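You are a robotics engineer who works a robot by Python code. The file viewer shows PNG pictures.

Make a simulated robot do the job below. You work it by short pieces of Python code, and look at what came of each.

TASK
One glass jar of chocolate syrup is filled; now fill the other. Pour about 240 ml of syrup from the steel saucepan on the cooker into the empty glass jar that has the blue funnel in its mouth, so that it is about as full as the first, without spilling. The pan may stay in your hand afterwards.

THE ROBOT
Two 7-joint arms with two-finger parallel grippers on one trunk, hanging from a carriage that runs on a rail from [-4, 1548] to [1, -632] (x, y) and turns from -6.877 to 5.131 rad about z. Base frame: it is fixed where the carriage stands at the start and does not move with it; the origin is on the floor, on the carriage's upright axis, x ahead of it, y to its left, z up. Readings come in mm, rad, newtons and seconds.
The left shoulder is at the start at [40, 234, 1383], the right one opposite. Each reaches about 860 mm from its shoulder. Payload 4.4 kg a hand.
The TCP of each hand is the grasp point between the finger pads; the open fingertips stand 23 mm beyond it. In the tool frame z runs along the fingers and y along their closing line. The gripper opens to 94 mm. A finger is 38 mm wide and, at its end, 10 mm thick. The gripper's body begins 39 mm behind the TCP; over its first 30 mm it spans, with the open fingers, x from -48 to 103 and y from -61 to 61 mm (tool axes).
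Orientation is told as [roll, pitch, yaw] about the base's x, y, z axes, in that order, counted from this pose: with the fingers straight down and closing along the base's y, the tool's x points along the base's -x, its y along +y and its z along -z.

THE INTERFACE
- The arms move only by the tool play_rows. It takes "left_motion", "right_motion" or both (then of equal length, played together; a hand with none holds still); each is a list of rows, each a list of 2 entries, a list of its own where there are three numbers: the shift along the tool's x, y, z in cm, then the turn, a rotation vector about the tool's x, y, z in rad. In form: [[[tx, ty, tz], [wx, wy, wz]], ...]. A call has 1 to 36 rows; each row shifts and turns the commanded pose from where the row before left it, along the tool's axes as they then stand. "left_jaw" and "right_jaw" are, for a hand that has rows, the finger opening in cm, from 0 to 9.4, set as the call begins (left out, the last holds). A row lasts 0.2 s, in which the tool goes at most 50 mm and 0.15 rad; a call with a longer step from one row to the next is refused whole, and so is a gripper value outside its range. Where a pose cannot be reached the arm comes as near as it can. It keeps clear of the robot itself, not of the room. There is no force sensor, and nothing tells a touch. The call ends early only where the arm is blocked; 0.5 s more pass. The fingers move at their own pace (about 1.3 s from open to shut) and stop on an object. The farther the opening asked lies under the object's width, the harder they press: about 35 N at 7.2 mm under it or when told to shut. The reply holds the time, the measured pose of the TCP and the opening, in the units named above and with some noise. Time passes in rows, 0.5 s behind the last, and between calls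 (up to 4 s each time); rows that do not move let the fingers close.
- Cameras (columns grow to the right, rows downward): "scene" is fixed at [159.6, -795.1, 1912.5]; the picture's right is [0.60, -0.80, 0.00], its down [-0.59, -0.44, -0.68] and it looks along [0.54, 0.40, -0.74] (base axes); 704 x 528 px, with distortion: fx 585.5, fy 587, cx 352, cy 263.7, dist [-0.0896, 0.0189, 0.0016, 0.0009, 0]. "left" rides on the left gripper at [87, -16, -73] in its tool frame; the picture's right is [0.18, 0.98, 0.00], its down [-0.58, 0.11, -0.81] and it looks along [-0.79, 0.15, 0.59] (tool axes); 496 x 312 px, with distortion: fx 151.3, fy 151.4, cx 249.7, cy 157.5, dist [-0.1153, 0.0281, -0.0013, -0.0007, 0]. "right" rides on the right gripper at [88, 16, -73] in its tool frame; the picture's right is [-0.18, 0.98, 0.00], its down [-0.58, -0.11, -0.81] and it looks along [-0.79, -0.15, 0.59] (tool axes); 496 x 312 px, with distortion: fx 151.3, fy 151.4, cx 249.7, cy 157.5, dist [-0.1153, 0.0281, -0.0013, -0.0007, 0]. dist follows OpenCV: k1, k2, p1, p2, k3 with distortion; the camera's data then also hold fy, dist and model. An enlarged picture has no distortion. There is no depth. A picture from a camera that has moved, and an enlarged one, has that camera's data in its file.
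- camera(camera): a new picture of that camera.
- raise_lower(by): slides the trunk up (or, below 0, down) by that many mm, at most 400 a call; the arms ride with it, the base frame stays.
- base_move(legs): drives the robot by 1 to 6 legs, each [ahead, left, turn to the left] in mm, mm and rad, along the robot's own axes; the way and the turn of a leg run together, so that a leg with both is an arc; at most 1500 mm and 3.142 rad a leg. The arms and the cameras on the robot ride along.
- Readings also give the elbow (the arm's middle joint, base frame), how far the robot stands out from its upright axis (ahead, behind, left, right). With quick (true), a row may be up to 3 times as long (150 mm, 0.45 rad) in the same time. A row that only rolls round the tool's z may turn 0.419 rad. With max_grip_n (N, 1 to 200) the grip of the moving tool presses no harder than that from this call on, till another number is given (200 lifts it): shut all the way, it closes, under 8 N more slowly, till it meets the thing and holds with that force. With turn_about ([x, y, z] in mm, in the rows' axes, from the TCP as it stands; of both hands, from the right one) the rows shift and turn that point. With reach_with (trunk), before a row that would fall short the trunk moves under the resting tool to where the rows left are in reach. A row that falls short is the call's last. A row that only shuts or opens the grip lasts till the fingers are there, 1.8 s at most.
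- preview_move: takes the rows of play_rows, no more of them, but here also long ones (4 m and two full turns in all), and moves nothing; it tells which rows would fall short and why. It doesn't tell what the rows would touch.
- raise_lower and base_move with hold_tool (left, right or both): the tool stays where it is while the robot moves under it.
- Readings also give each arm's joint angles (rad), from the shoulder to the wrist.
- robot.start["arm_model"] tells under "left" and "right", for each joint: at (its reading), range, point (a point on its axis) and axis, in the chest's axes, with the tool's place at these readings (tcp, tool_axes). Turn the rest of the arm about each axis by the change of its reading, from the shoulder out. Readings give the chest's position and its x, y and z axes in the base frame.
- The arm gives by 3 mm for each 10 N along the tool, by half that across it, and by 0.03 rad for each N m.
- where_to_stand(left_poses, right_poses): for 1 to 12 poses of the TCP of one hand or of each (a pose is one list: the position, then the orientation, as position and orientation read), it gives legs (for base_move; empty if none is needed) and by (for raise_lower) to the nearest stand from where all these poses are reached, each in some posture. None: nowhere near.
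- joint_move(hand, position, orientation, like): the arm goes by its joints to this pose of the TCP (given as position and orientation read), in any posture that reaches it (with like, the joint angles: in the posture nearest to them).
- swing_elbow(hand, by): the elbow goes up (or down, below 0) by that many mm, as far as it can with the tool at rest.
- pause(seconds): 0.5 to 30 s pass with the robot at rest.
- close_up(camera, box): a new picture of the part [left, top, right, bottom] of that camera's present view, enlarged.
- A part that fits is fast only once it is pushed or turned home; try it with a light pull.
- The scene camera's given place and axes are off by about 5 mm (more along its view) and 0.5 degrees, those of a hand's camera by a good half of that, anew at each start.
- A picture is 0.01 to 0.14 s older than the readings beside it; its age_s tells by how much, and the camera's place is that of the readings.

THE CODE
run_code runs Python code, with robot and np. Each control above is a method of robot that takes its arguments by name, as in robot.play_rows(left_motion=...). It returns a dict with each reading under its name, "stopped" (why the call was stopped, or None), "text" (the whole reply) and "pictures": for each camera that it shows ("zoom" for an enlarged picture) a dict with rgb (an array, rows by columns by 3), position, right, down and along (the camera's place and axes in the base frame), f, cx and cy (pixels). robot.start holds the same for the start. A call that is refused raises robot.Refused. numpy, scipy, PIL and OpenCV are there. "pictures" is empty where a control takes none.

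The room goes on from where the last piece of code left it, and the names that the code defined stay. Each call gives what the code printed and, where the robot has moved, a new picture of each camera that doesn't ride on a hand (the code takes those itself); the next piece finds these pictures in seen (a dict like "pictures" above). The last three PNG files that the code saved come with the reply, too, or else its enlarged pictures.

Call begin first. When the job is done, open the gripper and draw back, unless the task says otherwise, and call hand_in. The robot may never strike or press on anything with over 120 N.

Request:
begin()

```text
The code runs in /workdir/runs/start0.
clock: 0.0
left_position: [552.9, -37.4, 1352.1]
left_orientation: [-0.001, 0.001, 0.001]
left_gripper_width: 94.0
left_joint angles: [1.705, 0.117, -1.388, 1.304, 1.651, -1.796, 1.208]
left_elbow: [408.7, 248.3, 1437.7]
right_position: [311.2, -412.4, 1349.1]
right_orientation: [0.001, 0.001, -0.001]
right_gripper_width: 93.9
right_joint angles: [0.675, 1.478, -0.18, 2.286, -1.286, 1.99, -2.325]
right_elbow: [87.8, -605.7, 1372.1]
trunk travel left (down, up): [-600.0, 170.0]
robot x, y, heading: [-0.7, -3.0, 0.003]
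stands out: [603.0, 94.0, 320.0, 681.0]
chest position: [0.1, 0.1, 1383.3]
chest axes: [[1.0, 0.0, 0.0], [0.0, 1.0, 0.0], [0.0, 0.0, 1.0]]
at 0 s; pictures: scene
```

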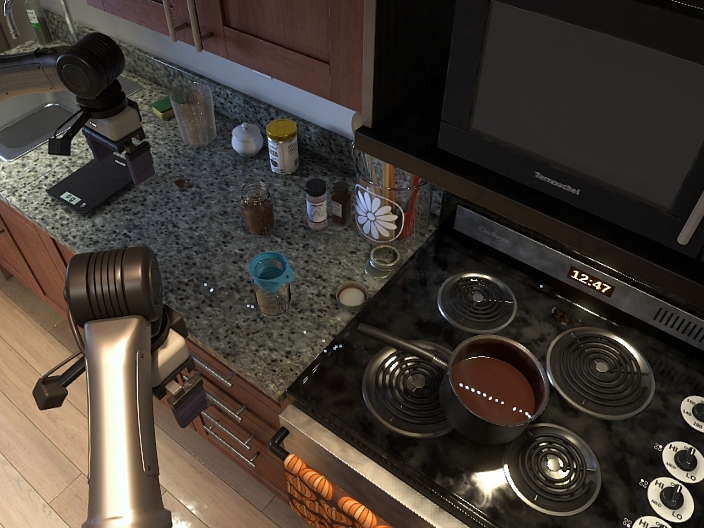

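```python
from PIL import Image
import cv2, json
print(robot.start.keys())
print(robot.start['arm_model'])
def save(p,name,scale=1):
    im=Image.fromarray(p['rgb'])
    if scale!=1: im=im.resize((int(im.width*scale),int(im.height*scale)),Image.LANCZOS)
    im.save(name)
r=robot.close_up(camera='scene',box=[200,160,400,340]); z1=r['pictures']['zoom']; save(z1,'z1.png')
print({k:v for k,v in z1.items() if k!='rgb'}, z1['rgb'].shape)
r=robot.close_up(camera='scene',box=[340,290,580,470]); z2=r['pictures']['zoom']; save(z2,'z2.png')
s=robot.start['pictures']['scene'];print({k:v for k,v in s.items() if k!='rgb'})
r=robot.camera(camera='right'); pr=r['pictures']['right']; save(pr,'r.png',2)
print({k:v for k,v in pr.items() if k!='rgb'})
```

```text
dict_keys(['stopped', 'text', 'clock', 'left_position', 'left_orientation', 'left_gripper_width', 'left_joint angles', 'left_elbow', 'right_position', 'right_orientation', 'right_gripper_width', 'right_joint angles', 'right_elbow', 'trunk travel left (down, up)', 'robot x, y, heading', 'stands out', 'chest position', 'chest axes', 'pictures', 'arm_model'])
{'left': {'at': [1.70588, 0.11764, -1.38806, 1.30359, 1.65021, -1.79664, 1.20829], 'range': [[-1.15192, 2.96706], [-0.40143, 2.56563], [-2.56563, 2.56563], [0.03491, 2.51327], [-2.86234, 2.86234], [-2.00713, 2.00713], [-3.00197, 3.00197]], 'point': [[40.0, 161.4, 0.0], [40.0, 234.4, 0.0], [150.6, 247.5, 15.0], [411.3, 247.8, 56.2], [476.4, 164.5, 82.0], [553.1, -37.1, 131.5], [553.1, -37.1, 76.5]], 'axis': [[0.0, -1.0, 0.0], [-0.1346, 0.0, 0.9909], [-0.984, -0.1174, -0.1337], [0.1535, -0.1805, -0.9715], [-0.3467, 0.9108, -0.224], [-0.9346, -0.3557, 0.0001], [0.0001, 0.0002, 1.0]], 'slides': [False, False, False, False, False, False, False], 'tcp': [553.1, -37.1, -30.5], 'tool_axes':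 [[-1.0, -0.0011, 0.0001], [-0.0011, 1.0, -0.0002], [-0.0001, -0.0002, -1.0]]}, 'right': {'at': [0.67457, 1.47777, -0.18012, 2.28708, -1.28561, 1.98915, -2.32478], 'range': [[-1.15192, 2.96706], [-0.40143, 2.56563], [-2.56563, 2.56563], [0.03491, 2.51327], [-2.86234, 2.86234], [-2.00713, 2.00713], [-3.00197, 3.00197]], 'point': [[40.0, -161.4, 0.0], [40.0, -234.3, 0.0], [46.5, -346.2, -8.1], [89.2, -606.7, -12.3], [173.8, -560.5, 38.1], [312.2, -413.0, 127.9], [312.3, -413.0, 72.9]], 'axis': [[0.0, -1.0, 0.0], [-0.781, 0.0, -0.6246], [0.058, -0.9957, -0.0725], [-0.4719, -0.0913, 0.8769], [0.6255, 0.6663, 0.406], [-0.729, 0.6845, -0.0002], [0.0, -0.0003, -1.0]], 'slides': [False, False, False, False, False, False, False], 'tcp': [312.3, -413.0, -34.1], 'tool_axes': [[-1.0, -0.0001, 0.0], [-0.0001, 1.0, -0.0003], [0.0, -0.0003, -1.0]]}}
{'position': array([ 159.6, -795.1, 1912.5]), 'right': array([ 0.5961, -0.8029,  0.    ]), 'down': array([-0.5923, -0.4398, -0.6751]), 'along': array([ 0.542 ,  0.4025, -0.7377]), 'f': 1696.1, 'cx': 504.6, 'cy': 302.7, 'age_s': 0.117} (525, 704, 3)
{'position': array([ 159.6, -795.1, 1912.5]), 'right': array([ 0.5961, -0.8029,  0.    ]), 'down': array([-0.5923, -0.4398, -0.6751]), 'along': array([ 0.542 ,  0.4025, -0.7377]), 'f': 585.5, 'cx': 352.0, 'cy': 263.7, 'fy': 587.0, 'dist': array([-0.0896,  0.0189,  0.0016,  0.0009,  0.    ]), 'model': 'radial', 'age_s': 0.117}
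{'position': array([ 223.2, -396.2, 1422.6]), 'right': array([1.829e-01, 9.831e-01, 3.000e-04]), 'down': array([ 0.5816, -0.1084,  0.8062]), 'along': array([ 0.7926, -0.1472, -0.5916]), 'f': 151.3, 'cx': 249.7, 'cy': 157.5, 'fy': 151.4, 'dist': array([-0.1153,  0.0281, -0.0013, -0.0007,  0.    ]), 'model': 'radial', 'age_s': 0.034}
at 0 s; pictures: z1.png, z2.png, r.png
```

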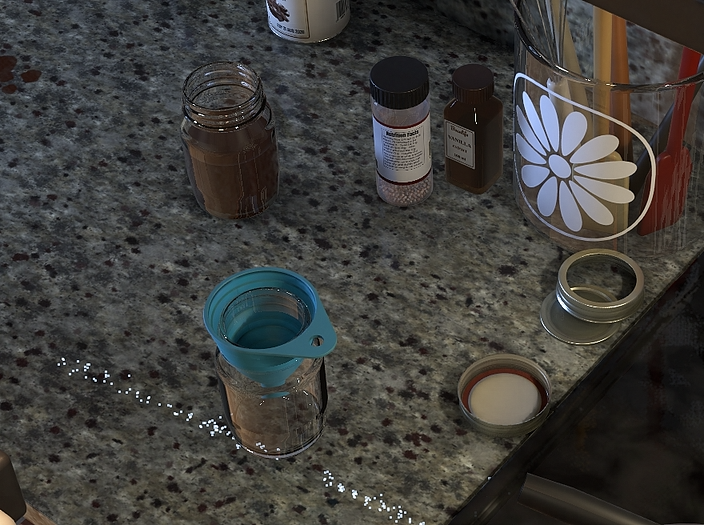

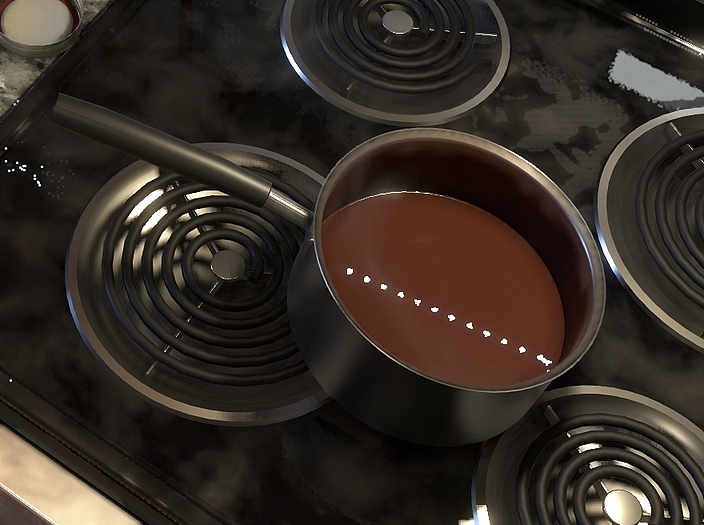

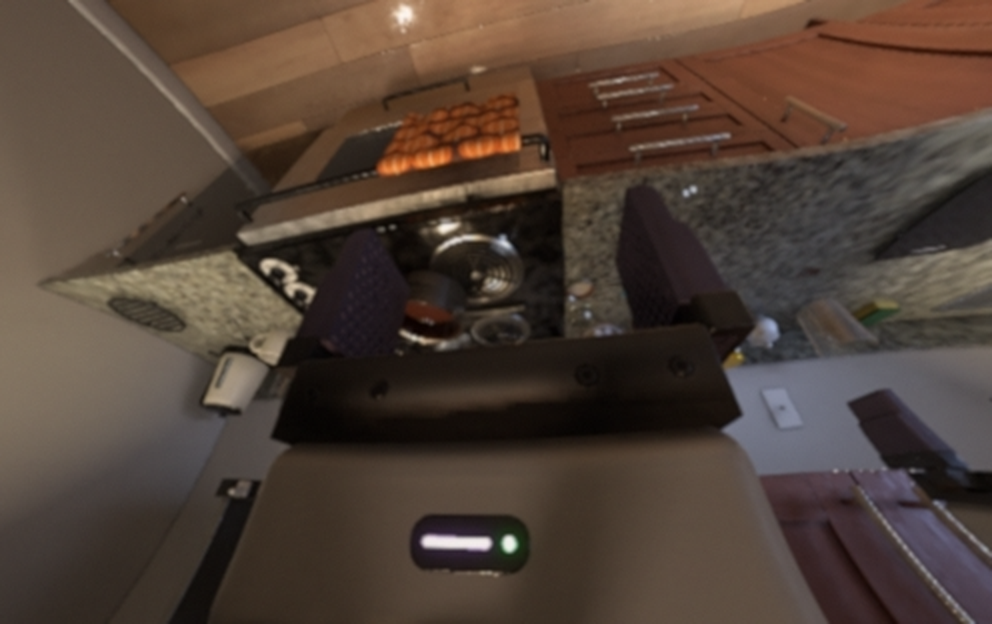

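```python
from scipy.spatial.transform import Rotation as Rot
def ray(p,u,v):
    f=p['f'];fy=p.get('fy',f)
    if 'dist' in p and p['dist'] is not None:
        K=np.array([[f,0,p['cx']],[0,fy,p['cy']],[0,0,1.]])
        xy=cv2.undistortPointsIter(np.array([[[u,v]]],float),K,np.array(p['dist'],float),None,None,(3,100,1e-9))[0,0]
    else: xy=np.array([(u-p['cx'])/f,(v-p['cy'])/fy])
    d=xy[0]*np.array(p['right'])+xy[1]*np.array(p['down'])+np.array(p['along'])
    return np.array(p['position'],float),d/np.linalg.norm(d)
def onz(p,u,v,z):
    o,d=ray(p,u,v); return o+d*(z-o[2])/d[2]
def proj(p,X):
    X=np.atleast_2d(np.array(X,float))-np.array(p['position'])
    c=np.stack([X@p['right'],X@p['down'],X@p['along']],1)
    x=c[:,0]/c[:,2];y=c[:,1]/c[:,2]
    if 'dist' in p and p['dist'] is not None:
        k1,k2,p1,p2,k3=p['dist'];r2=x*x+y*y;k=1+k1*r2+k2*r2**2+k3*r2**3
        x,y=x*k+2*p1*x*y+p2*(r2+2*x*x),y*k+p1*(r2+2*y*y)+2*p2*x*y
    return np.stack([p['f']*x+p['cx'],p.get('fy',p['f'])*y+p['cy']],1)
def tri(*obs):
    A=np.zeros((3,3));b=np.zeros(3)
    rs=[ray(*o) for o in obs]
    for o,d in rs:
        M=np.eye(3)-np.outer(d,d);A+=M;b+=M@o
    X=np.linalg.solve(A,b)
    return X,[np.linalg.norm((np.eye(3)-np.outer(d,d))@(X-o)) for o,d in rs]
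R0=np.diag([-1.,1,-1])
def ori2R(o): return Rot.from_euler('xyz',o).as_matrix()@R0
def R2ori(R): return Rot.from_matrix(R@R0.T).as_euler('xyz')
np.set_printoptions(precision=3,suppress=True)
S0=robot.start['pictures']['scene']
r=robot.camera(camera='left'); pl=r['pictures']['left']; save(pl,'l.png',2)
r=robot.close_up(camera='scene',box=[225,235,325,325]); z3=r['pictures']['zoom']; save(z3,'z3.png')
r=robot.close_up(camera='scene',box=[215,165,305,245]); z4=r['pictures']['zoom']; save(z4,'z4.png')
for z in (900,915):
    print(z,onz(S0,272,305,z),onz(S0,258,225,z),onz(S0,490,410,z),onz(S0,280,402,z))
```

```text
900 [ 699.358 -174.321  900.   ] [868.448  24.449 900.   ] [ 756.416 -682.36   900.   ] [ 529.521 -346.504  900.   ]
915 [ 691.361 -183.518  915.   ] [857.947  12.308 915.   ] [ 747.574 -684.03   915.   ] [ 524.041 -353.15   915.   ]
at 0 s; pictures: l.png, z3.png, z4.png
```

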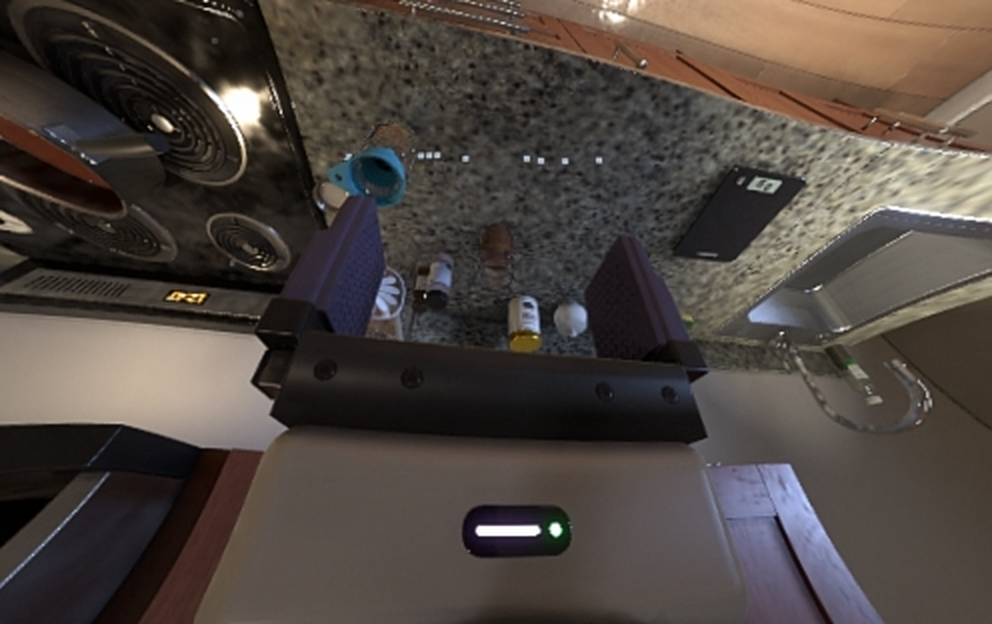

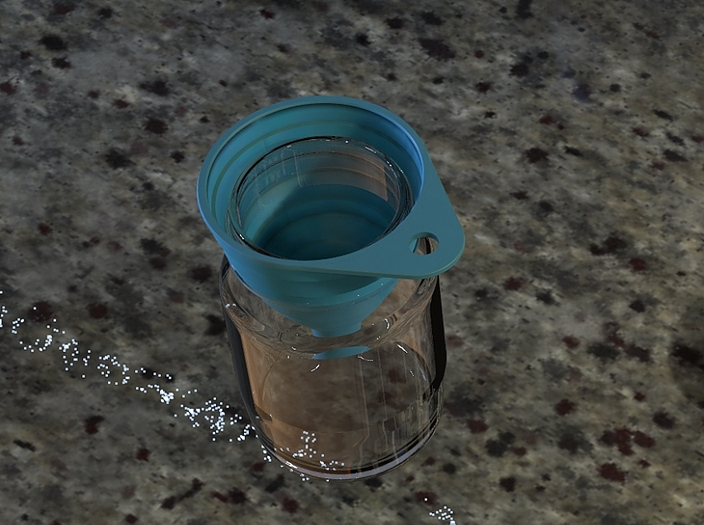

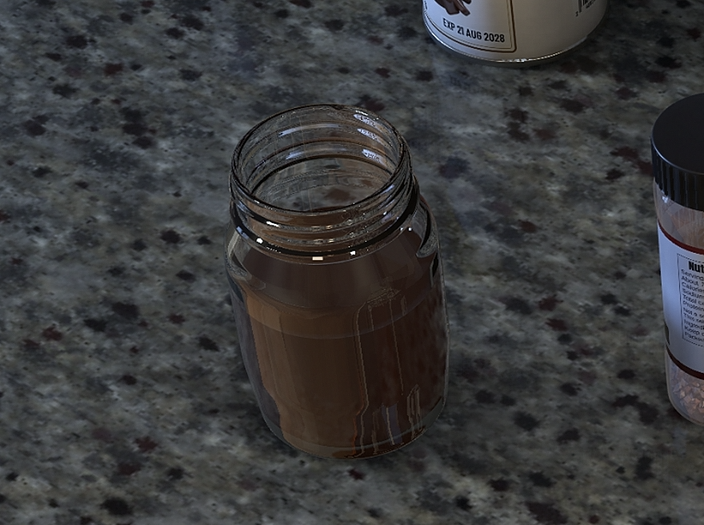

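```python
r=robot.close_up(camera='left',box=[150,50,230,110]); l1=r['pictures']['zoom']; save(l1,'l1.png')
r=robot.close_up(camera='left',box=[0,20,130,130]); l2=r['pictures']['zoom']; save(l2,'l2.png')
r=robot.close_up(camera='right',box=[190,110,310,190]); r1=r['pictures']['zoom']; save(r1,'r1.png')
print(l1['rgb'].shape,l2['rgb'].shape,r1['rgb'].shape, r['clock'] if 'clock' in r else None)
```

```text
(312, 496, 3) (312, 496, 3) (312, 496, 3) None
at 0 s; pictures: l1.png, l2.png, r1.png
```

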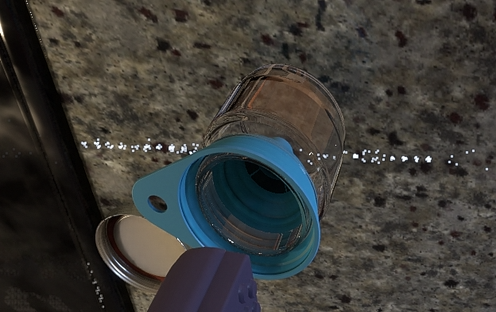

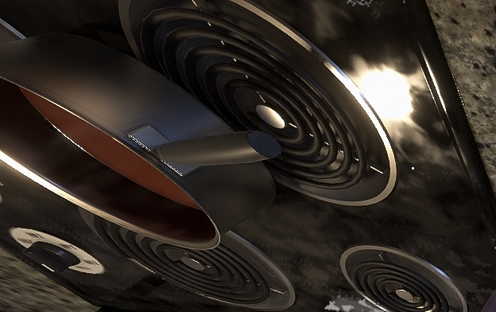

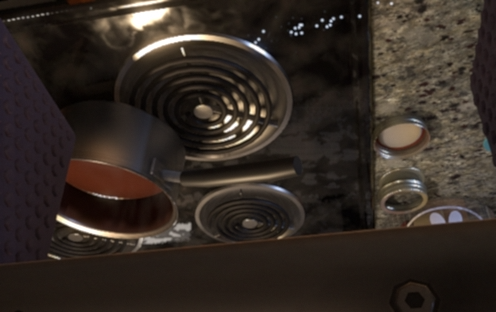

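```python
print('funnel hole',tri((z3,425,244),(l1,157,204)))
print('burner',tri((z2,228,264),(l2,270,116),(r1,204,112)))
print('burner2',tri((z2,398,21),(l2,407,296),(r1,250,223)))
print('handle tip',tri((z2,58,109),(l2,264,145),(r1,298,166)))
print('handle root',tri((z2,272,199),(r1,182,179)))
print('handle root2',tri((z2,312,220),(r1,160,173),(l2,150,143)))
r=robot.close_up(camera='scene',box=[350,310,470,400]); z5=r['pictures']['zoom']; save(z5,'z5.png')
r=robot.close_up(camera='scene',box=[425,325,565,450]); z6=r['pictures']['zoom']; save(z6,'z6.png')
```

```text
funnel hole (array([ 705.004, -233.064, 1037.107]), [np.float64(6.234560690650203), np.float64(6.234560690650105)])
burner (array([ 718.971, -543.759,  931.29 ]), [np.float64(8.584571649803573), np.float64(6.059261939338342), np.float64(3.241358245264629)])
burner2 (array([ 980.971, -532.141,  928.065]), [np.float64(11.072192976994168), np.float64(7.34867802186103), np.float64(3.8749197532010173)])
handle tip (array([ 674.386, -431.202, 1066.016]), [np.float64(9.083159025857231), np.float64(5.926836117622837), np.float64(4.361723642913132)])
handle root (array([ 714.111, -565.148, 1031.979]), [np.float64(5.998906450443397), np.float64(5.998906450443527)])
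handle root2 (array([ 724.691, -592.427, 1016.907]), [np.float64(4.51256781478486), np.float64(1.130455037531496), np.float64(4.071796833219719)])
at 0 s; pictures: z5.png, z6.png
```

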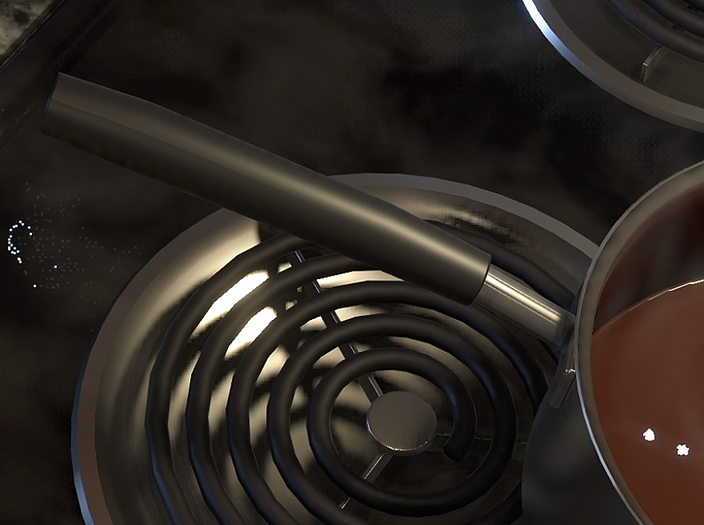

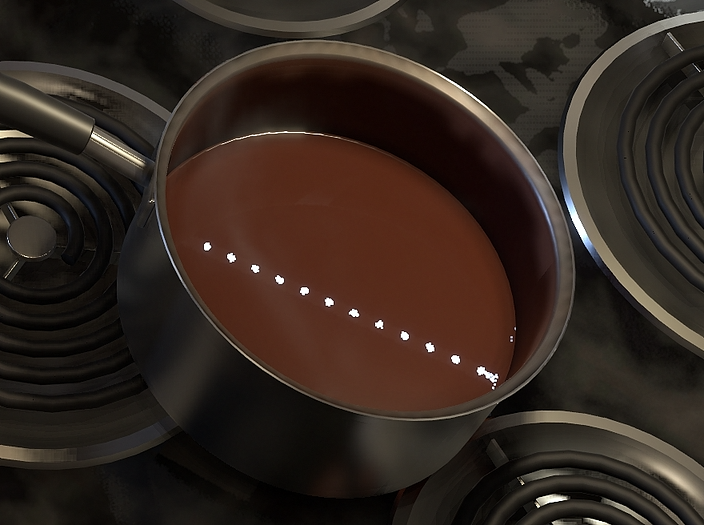

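```python
import time
r=robot.close_up(camera='scene',box=[20,25,190,195]); g1=r['pictures']['zoom']; save(g1,'g1.png')
r=robot.close_up(camera='scene',box=[20,290,230,450]); g2=r['pictures']['zoom']; save(g2,'g2.png')
r=robot.close_up(camera='right',box=[400,160,496,290]); g3=r['pictures']['zoom']; save(g3,'g3.png',1.5)
```

```text
at 0 s; pictures: g1.png, g2.png, g3.png
```

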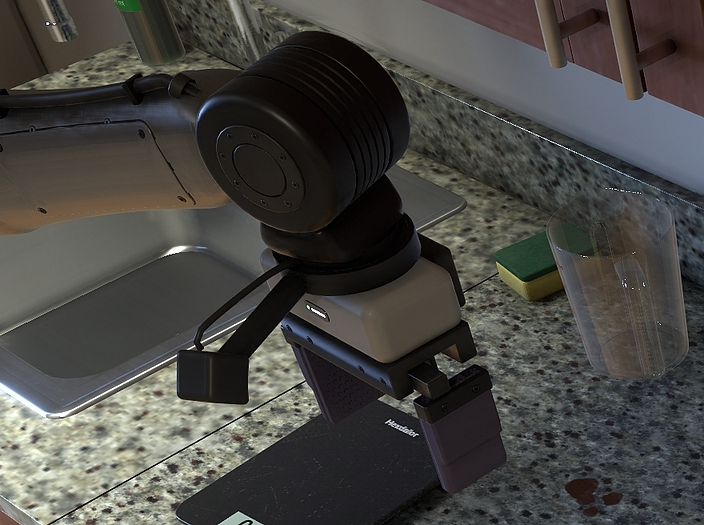

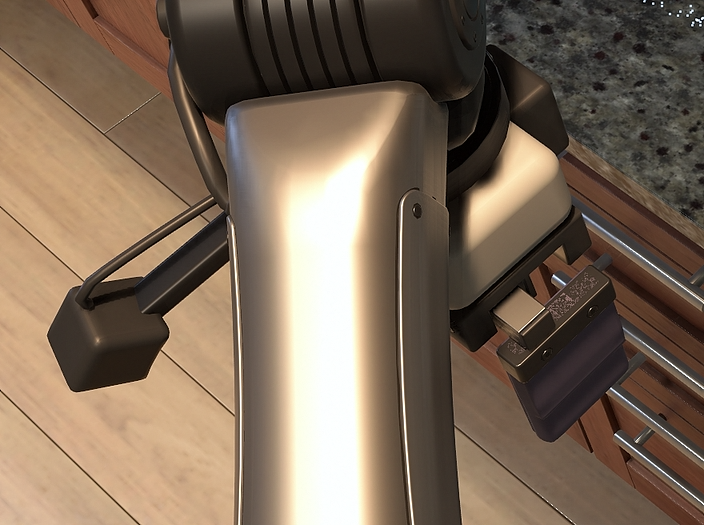

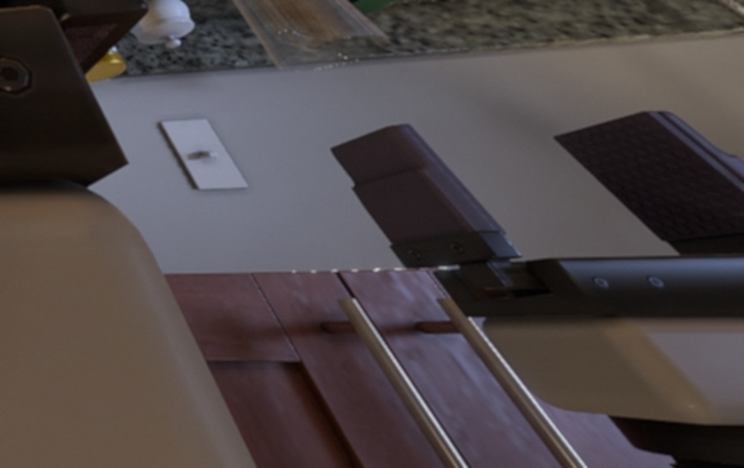

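```python
CMD={}
def pose(r,h): return np.array(r[h+'_position'],float),ori2R(r[h+'_orientation'])
def sync(r,hs=('left','right')):
    for h in hs: CMD[h]=pose(r,h)
sync(robot.start)
LAST=robot.start
def rows_from(p,R,poses):
    rows=[]
    for q,Q in poses:
        rows.append([list(map(float,R.T@(q-p)/10)),list(map(float,Rot.from_matrix(R.T@Q).as_rotvec()))]); p,R=q,Q
    return rows
def interp(p,R,q,Q,n,smooth=True,pivot=None):
    w=Rot.from_matrix(R.T@Q).as_rotvec(); out=[]
    c=np.zeros(3) if pivot is None else np.array(pivot,float)
    a=p+R@c;b=q+Q@c
    for i in range(1,n+1):
        s=i/n
        if smooth: s=0.5-0.5*np.cos(np.pi*s)
        Ri=R@Rot.from_rotvec(w*s).as_matrix()
        out.append((a+(b-a)*s-Ri@c,Ri))
    return out
def nsteps(p,R,q,Q,v,w):
    return max(2,int(np.ceil(1.58*max(np.linalg.norm(q-p)/v,np.linalg.norm(Rot.from_matrix(R.T@Q).as_rotvec())/w))))
def report(r,h):
    p,R=pose(r,h);pc,Rc=CMD[h]
    print(h,'t=%.1f'%r['clock'],'pos',p,'ori',np.array(r[h+'_orientation']),'w',r[h+'_gripper_width'],'dpos',p-pc,'drot',Rot.from_matrix(R@Rc.T).as_rotvec(),'stopped',r['stopped'])
def play(h,poses,jaw=None,quiet=False,**kw):
    global LAST
    for i in range(0,len(poses),36):
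        ch=poses[i:i+36]
        a={h+'_motion':rows_from(*CMD[h],ch)}
        if jaw is not None: a[h+'_jaw']=jaw
        r=robot.play_rows(**a,**kw); LAST=r
        CMD[h]=ch[-1]
        if r['stopped']:
            print('STOPPED',r['text']); sync(r,(h,)); break
    if not quiet: report(r,h)
    return r
def move(h,q,Q=None,v=45,w=0.14,n=None,jaw=None,pivot=None,**kw):
    p,R=CMD[h]; q=np.array(q,float)
    if Q is None: Q=R
    if n is None: n=nsteps(p,R,q,Q,v,w)
    return play(h,interp(p,R,q,Q,n,pivot=pivot),jaw=jaw,**kw)
def preview(h,targets):
    r=robot.preview_move(**{h+'_motion':rows_from(*CMD[h],[(np.array(q,float),Q) for q,Q in targets])}); print(r['text']); return r
# own FK
AM=robot.start['arm_model']
def fk(h,q):
    m=AM[h];T=np.eye(4);pts=[]
    for i in range(7):
        a=np.array(m['axis'][i]);a=a/np.linalg.norm(a);c=np.array(m['point'][i])
        pts.append((T@np.r_[c,1])[:3])
        Ri=Rot.from_rotvec(a*(q[i]-m['at'][i])).as_matrix();Ti=np.eye(4);Ti[:3,:3]=Ri;Ti[:3,3]=c-Ri@c
        T=T@Ti
    return (T@np.r_[m['tcp'],1])[:3],T[:3,:3]@np.array(m['tool_axes']).T,np.array(pts)
p,R,pts=fk('left',AM['left']['at']);print(np.linalg.norm(pts[3]-pts[1]),np.linalg.norm(pts[5]-pts[3]),np.linalg.norm(p-pts[5]))
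preview('left',[([600,-100,1250],ori2R([0,0,0])),([600,-250,1250],ori2R([0,0,0]))])
print(robot.where_to_stand(left_poses=[[708,-545,1030,0,0,-1.27]])['text'])
print(robot.where_to_stand(right_poses=[[708,-545,1030,0,0,-1.27]])['text'])
```

```text
375.76813329498816 327.0249837550642 162.0
left hand would fall short: row 2 (row 2: joint 2 at its end (1 is at the shoulder); short by 71.0 mm and 0.0 rad; no clear posture reaches the last pose from here; with reach_with the robot looks for a place from which the rows are in reach)
legs: [[0.9, -372.8, 0.0], [0.0, 0.0, -1.047]]
by: -100.0
legs: [[0.7, -297.8, 0.0], [0.0, 0.0, 0.524]]
by: -100.0
at 0 s; pictures: scene
```

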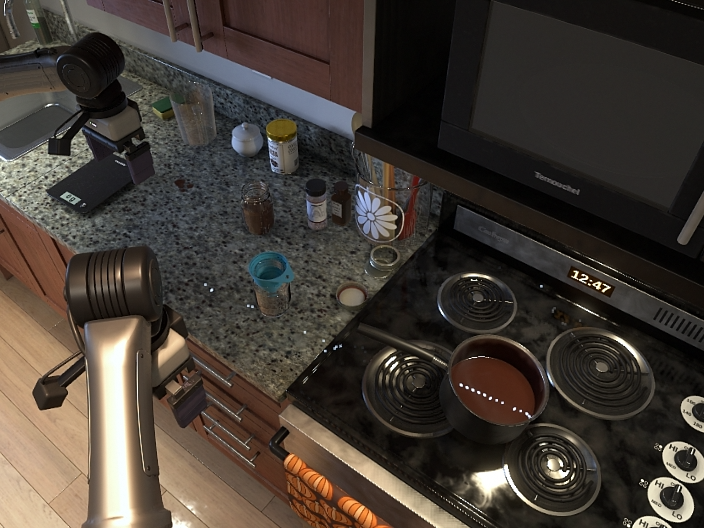

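```python
r=robot.close_up(camera='left',box=[0,190,140,290]); l3=r['pictures']['zoom']; save(l3,'l3.png',1.5)
r=robot.close_up(camera='scene',box=[300,60,480,200]); z7=r['pictures']['zoom']; save(z7,'z7.png')
print(tri((S0,356,133),(pl,98,225)))
```

```text
(array([ 820.606, -310.607, 1360.114]), [np.float64(16.207350135608007), np.float64(16.20735013560793)])
at 0 s; pictures: l3.png, z7.png
```

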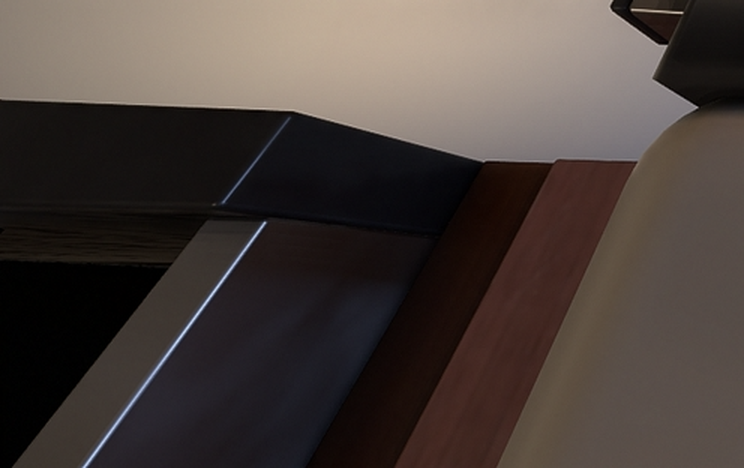

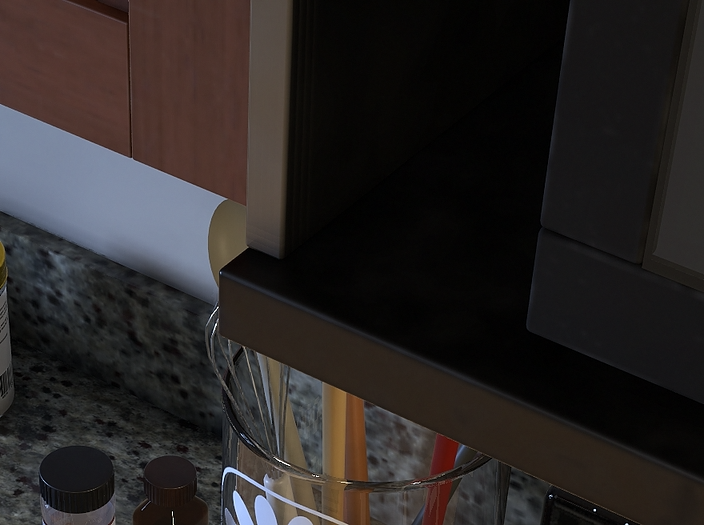

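```python
print('shelf bottom corner',tri((z7,220,335),(l3,291/1.5,112/1.5)))
print('shelf top corner',tri((z7,221,272),(l3,218/1.5,206/1.5)))
print('cab door corner',tri((z7,132,158),(pl,790/2,465/2)), onz(z7,132,158,1370))
preview('right',[([480,-600,1250],ori2R([0,-0.3,0]))])
```

```text
shelf bottom corner (array([ 775.892, -342.817, 1357.341]), [np.float64(6.727351691599279), np.float64(6.727351691599486)])
shelf top corner (array([ 776.164, -342.516, 1389.512]), [np.float64(6.878334430301028), np.float64(6.878334430301316)])
cab door corner (array([ 406.89 , -403.927, 1532.205]), [np.float64(174.41029595598857), np.float64(174.4102959559887)]) [ 837.04  -247.318 1370.   ]
every row is in reach
at 0 s; pictures: scene
```

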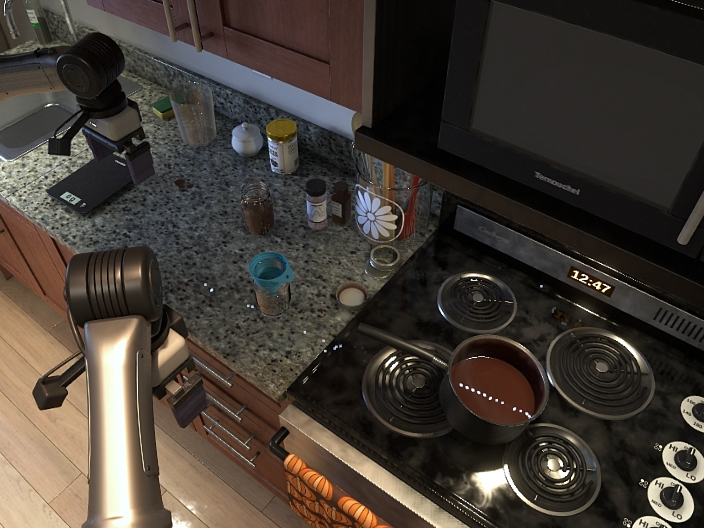

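```python
def look(cam,X,half,name=None,scale=None,pic=None):
    p=pic if pic is not None else robot.camera(camera=cam)['pictures'][cam]
    u,v=proj(p,X)[0]; d=(np.array(X)-p['position'])@p['along']
    H,W=p['rgb'].shape[:2]
    hw=max(half*p['f']/d,8); hh=hw*H/W
    box=[int(max(0,u-hw)),int(max(0,v-hh)),int(min(W,u+hw)),int(min(H,v+hh))]
    z=robot.close_up(camera=cam,box=box)['pictures']['zoom']
    if name: save(z,name,scale or (1 if cam=='scene' else 2))
    return z
move('right',[480,-600,1250],ori2R([0,-0.45,0]))
VIEWS=[]
def snap(cam,name=None):
    p=robot.camera(camera=cam)['pictures'][cam]
    if name: save(p,name,1 if cam=='scene' else 2)
    return p
pr2=snap('right','r.png')
r2=look('right',[730,-600,1000],200,'r2.png',pic=pr2)
```

```text
right t=3.8 pos [ 481.1 -599.9 1250.2] ori [-0.004 -0.452  0.   ] w 93.9 dpos [1.1 0.1 0.2] drot [-0.004 -0.002 -0.002] stopped None
at 4 s; pictures: scene, r.png, r2.png
```

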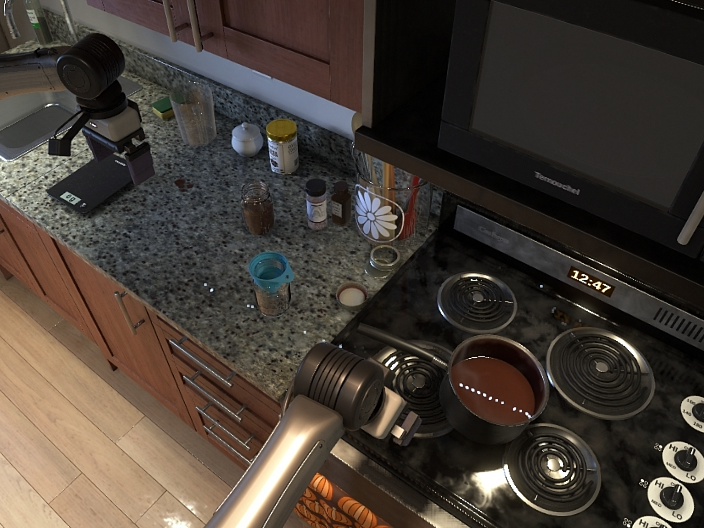

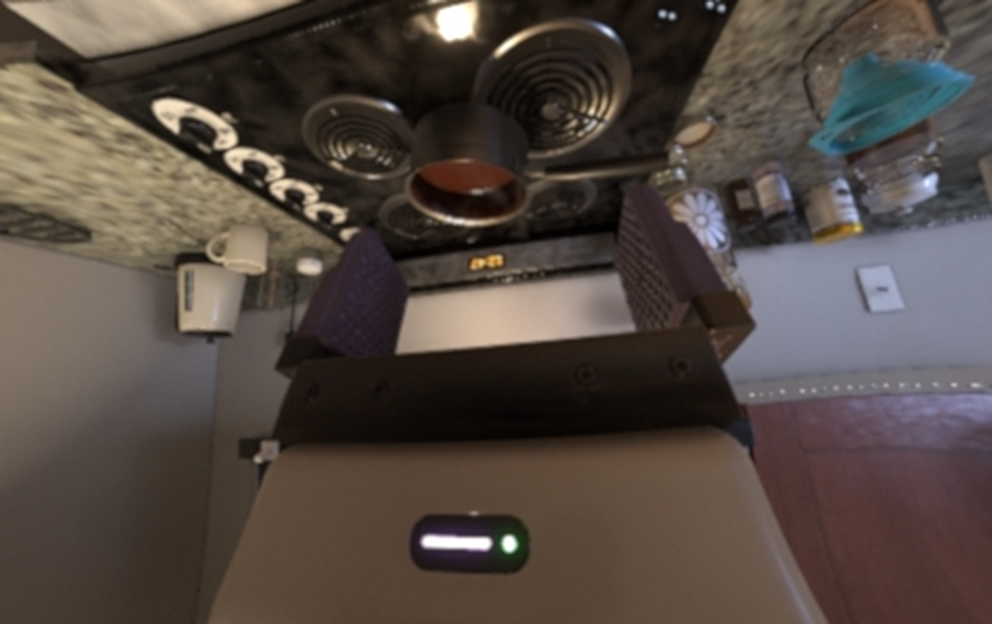

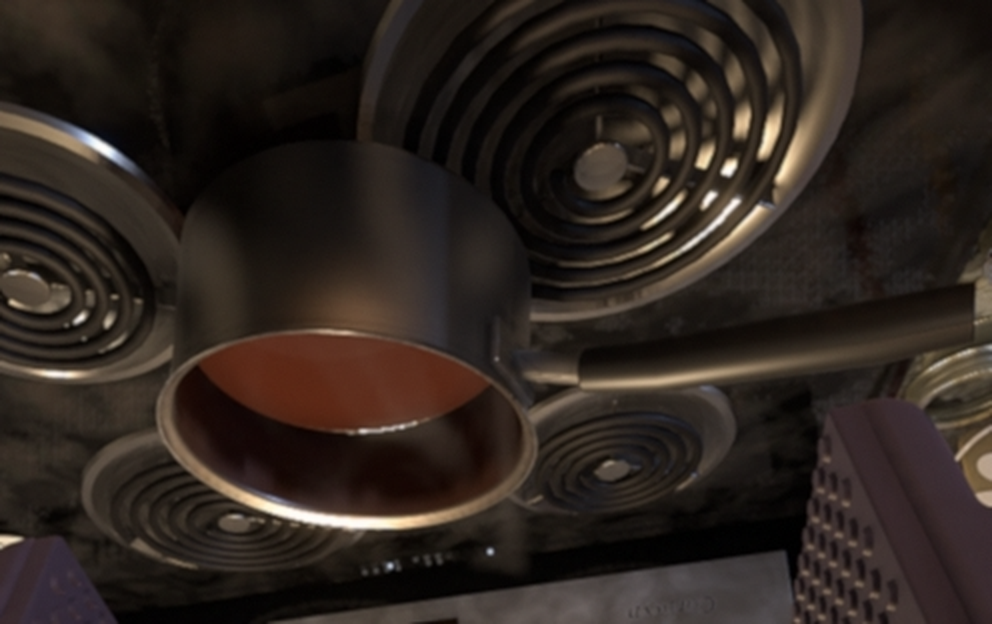

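```python
PATCH=[(600,-100,915),(600,-270,915),(760,-60,915),(620,80,915),(800,150,915),(620,250,915),(720,-544,930),(980,-532,930),(745,-815,930),(950,-770,930),(700,-188,1000),(860,12,970),(745,-675,1000),(695,-500,1045)]
def collect(cam,tag):
    r=robot.pause(seconds=0.6)
    p=snap(cam); V={'cam':cam,'tag':tag,'pic':p,'z':{}}
    if cam!='scene': V['pose']=pose(r,cam)
    H,W=p['rgb'].shape[:2]
    for i,X in enumerate(PATCH):
        d=(np.array(X)-p['position'])@p['along']
        if d<30: continue
        c=np.array(X)-p['position']
        if np.hypot(c@p['right'],c@p['down'])/d>1.9: continue
        u,v=proj(p,X)[0]
        if not(8<u<W-8 and 8<v<H-8): continue
        if cam!='scene' and v>180 and 120<u<380: continue
        try: V['z'][i]=look(cam,X,110 if i<12 else 150,pic=p)
        except Exception as e: print(e)
    VIEWS.append(V); print(tag,list(V['z'].keys()))
    return V
collect('scene','S');collect('left','L0');collect('right','R0')
preview('left',[([560,0,1230],ori2R([0,-0.2,-0.5]))])
preview('right',[([480,-420,1230],ori2R([0,-0.3,0.6]))])
```

```text
S [0, 1, 2, 3, 4, 5, 6, 7, 8, 9, 10, 11, 12, 13]
L0 [0, 1, 2, 3, 4, 5, 6, 7, 9, 10, 11, 13]
R0 [2, 6, 7, 8, 9, 10, 11, 12, 13]
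every row is in reach
right hand would fall short: row 1 (row 1: joint 3, 7 at its end (1 is at the shoulder); short by 154.0 mm and 0.541 rad; another posture of the arm reaches the last pose; with reach_with the robot looks for a place from which the rows are in reach)
at 6 s; pictures: scene, 066_zoom.png, 067_zoom.png, 068_zoom.png
```

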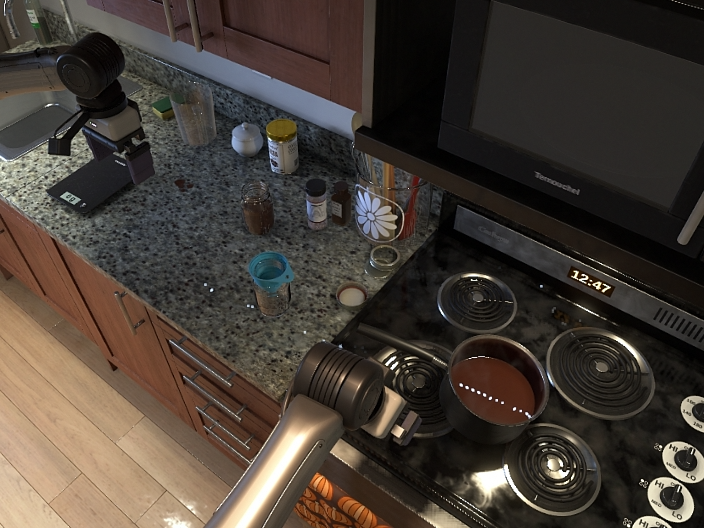

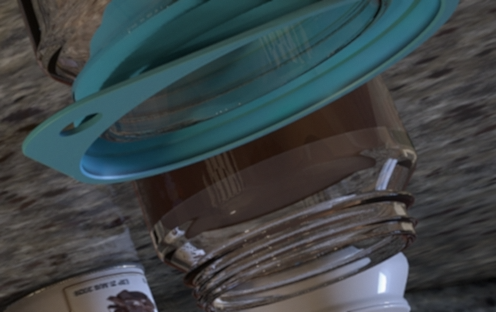

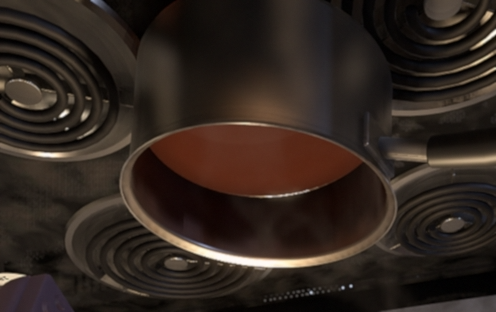

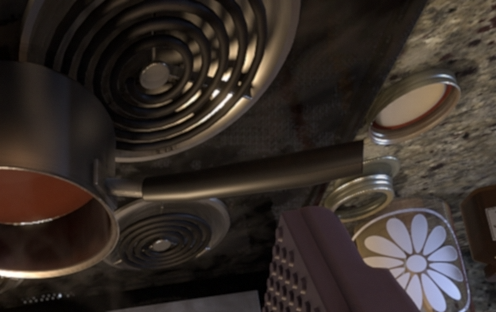

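```python
move('left',[560,0,1230],ori2R([0,-0.2,-0.5])); V1=collect('left','L1')
preview('left',[([600,100,1180],ori2R([0,-0.3,-1.0]))])
preview('left',[([480,-60,1130],ori2R([0,-0.7,-0.3]))])
save(V1['pic'],'a.png',2); save(V1['z'][10],'b.png',2); save(V1['z'][11],'c.png',2)
```

```text
left t=7.5 pos [ 560.3    1.2 1230.7] ori [ 0.001 -0.198 -0.498] w 94.0 dpos [0.3 1.2 0.7] drot [0.002 0.001 0.002] stopped None
L1 [0, 1, 2, 3, 4, 6, 7, 8, 9, 10, 11, 12, 13]
every row is in reach
every row is in reach
at 8 s; pictures: scene, a.png, b.png, c.png
```

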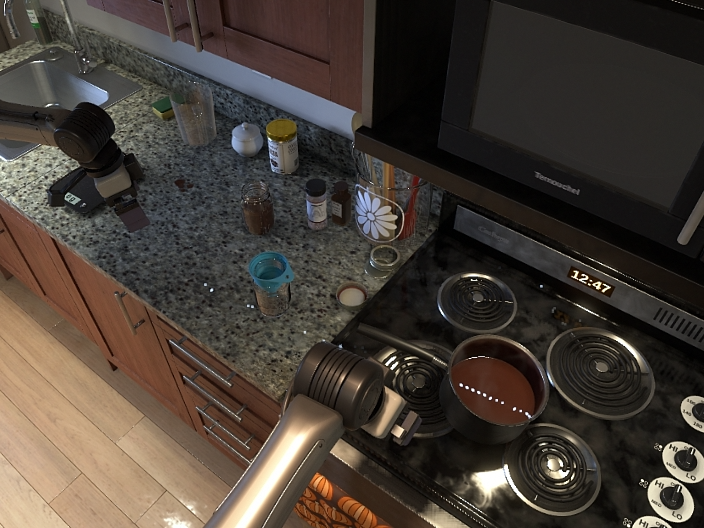

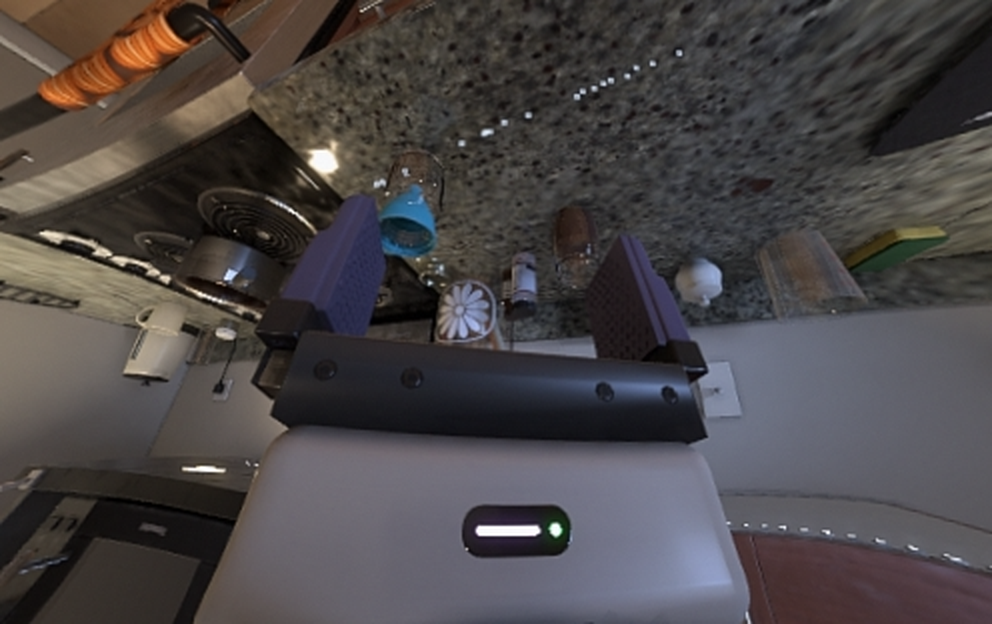

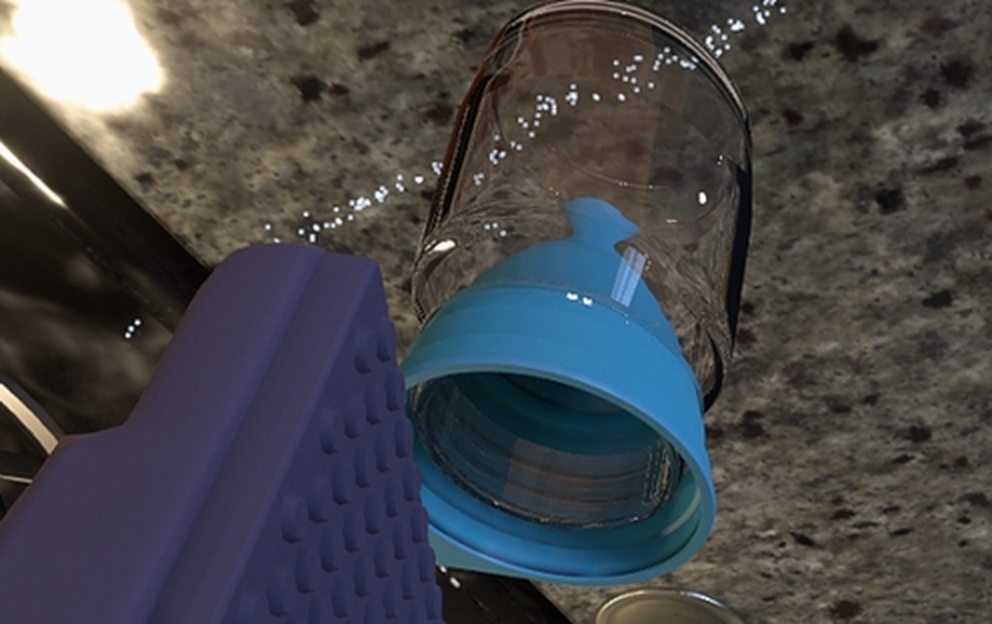

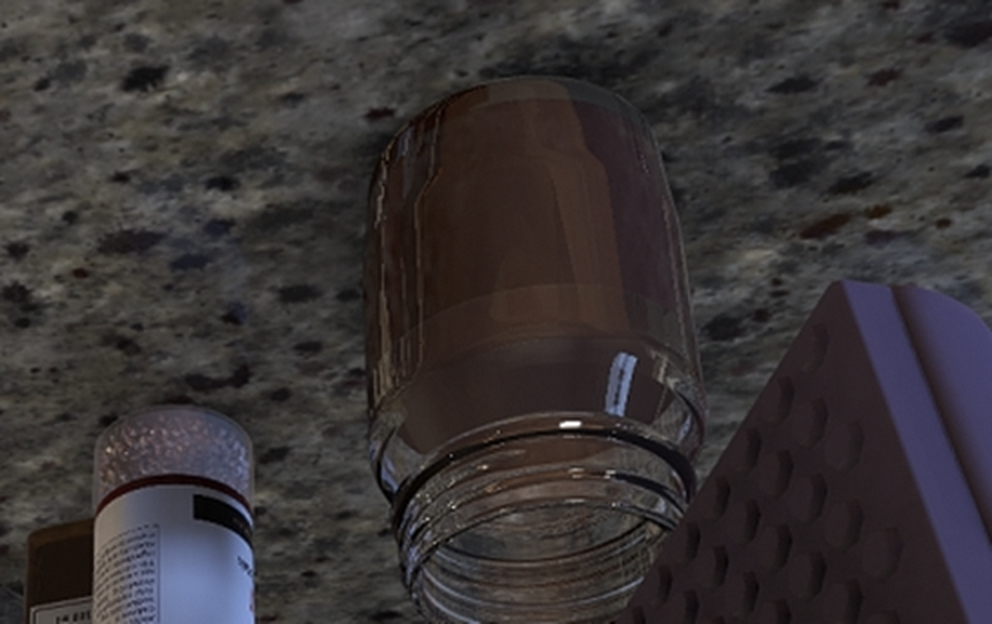

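```python
move('left',[600,100,1180],ori2R([0,-0.3,-1.0])); V2=collect('left','L2')
move('left',[480,-60,1130],ori2R([0,-0.7,-0.3])); V3=collect('left','L3')
preview('left',[([540,-60,1020],ori2R([0,-1.1,0.0]))])
save(V3['pic'],'a.png',2); save(V3['z'][10],'b.png',2); save(V3['z'][11],'c.png',2)
```

```text
left t=9.7 pos [ 600.   100.3 1180. ] ori [ 0.    -0.298 -0.997] w 94.0 dpos [0.  0.3 0. ] drot [0.002 0.001 0.003] stopped None
L2 [0, 1, 2, 3, 4, 6, 7, 8, 9, 10, 11, 12, 13]
left t=12.6 pos [ 480.9  -59.5 1129.8] ori [ 0.002 -0.702 -0.302] w 94.0 dpos [ 0.9  0.5 -0.2] drot [ 0.001 -0.002 -0.001] stopped None
L3 [0, 1, 2, 3, 4, 6, 7, 8, 9, 10, 11, 12, 13]
every row is in reach
at 13 s; pictures: scene, a.png, b.png, c.png
```

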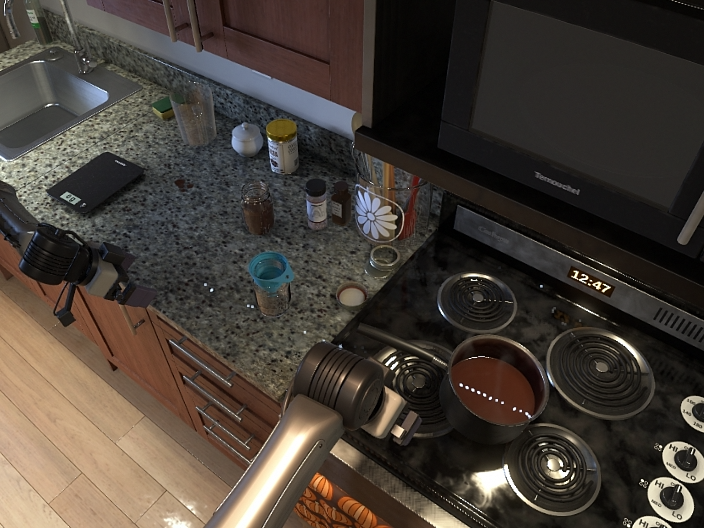

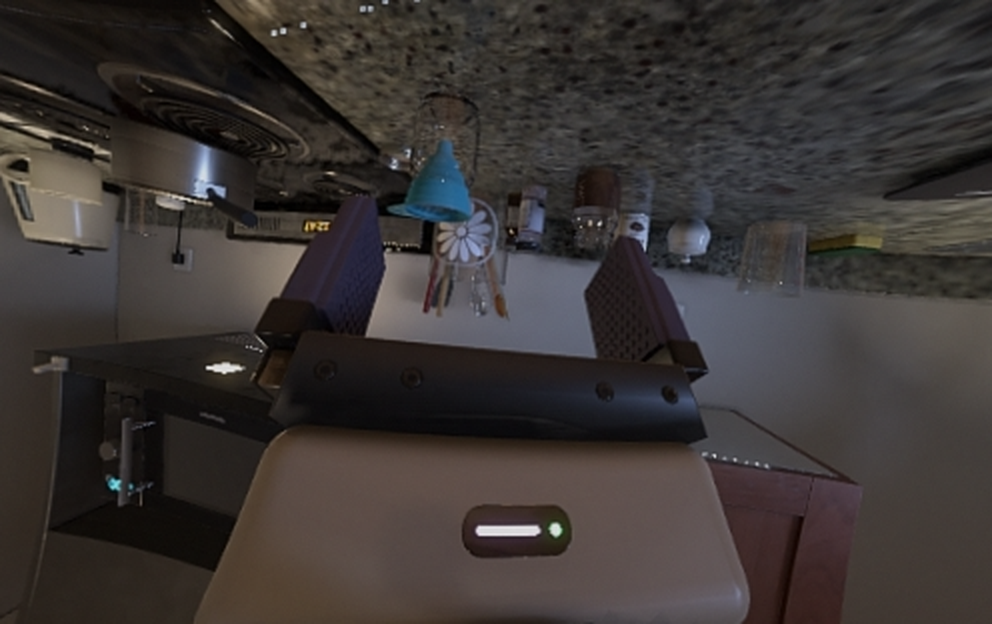

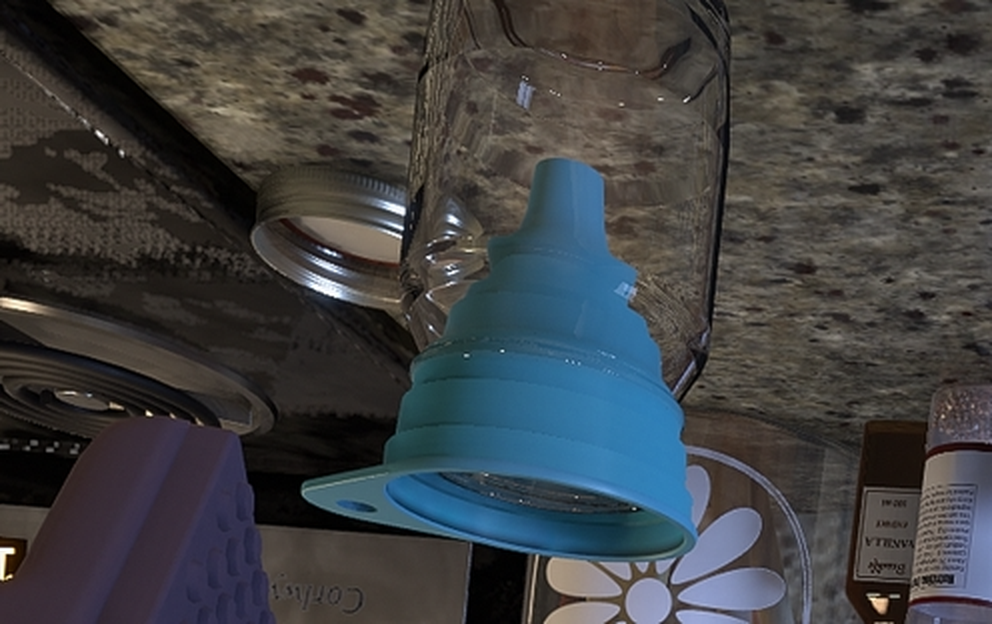

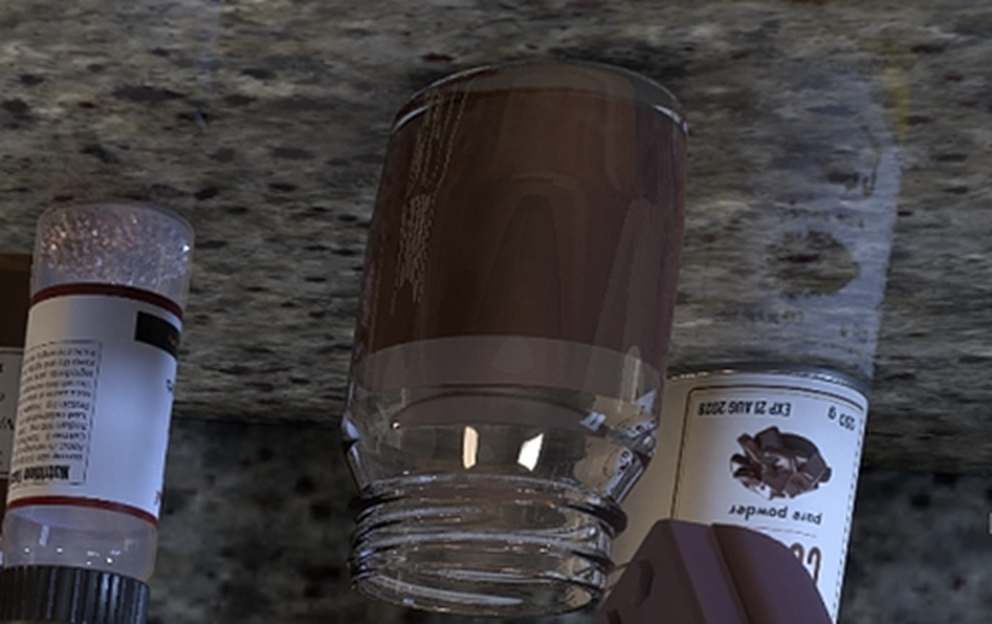

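```python
move('left',[450,150,1250],ori2R([0,-0.3,0]))
preview('right',[([520,-330,1250],ori2R([0,-0.1,0]))])
preview('right',[([520,-330,1250],ori2R([0,-0.1,0])),([560,-200,1200],ori2R([0,-0.2,-0.3]))])
print(LAST['right_joint angles'],LAST['left_joint angles'])
```

```text
left t=15.5 pos [ 450.2  150.4 1250.8] ori [-0.004 -0.297  0.004] w 94.0 dpos [0.2 0.4 0.8] drot [-0.004  0.003  0.003] stopped None
every row is in reach
every row is in reach
[0.777, 1.522, -0.726, 1.658, -1.662, 1.175, -3.011] [1.314, 0.724, -1.223, 2.215, 1.216, -1.775, 1.384]
at 15 s; pictures: scene
```

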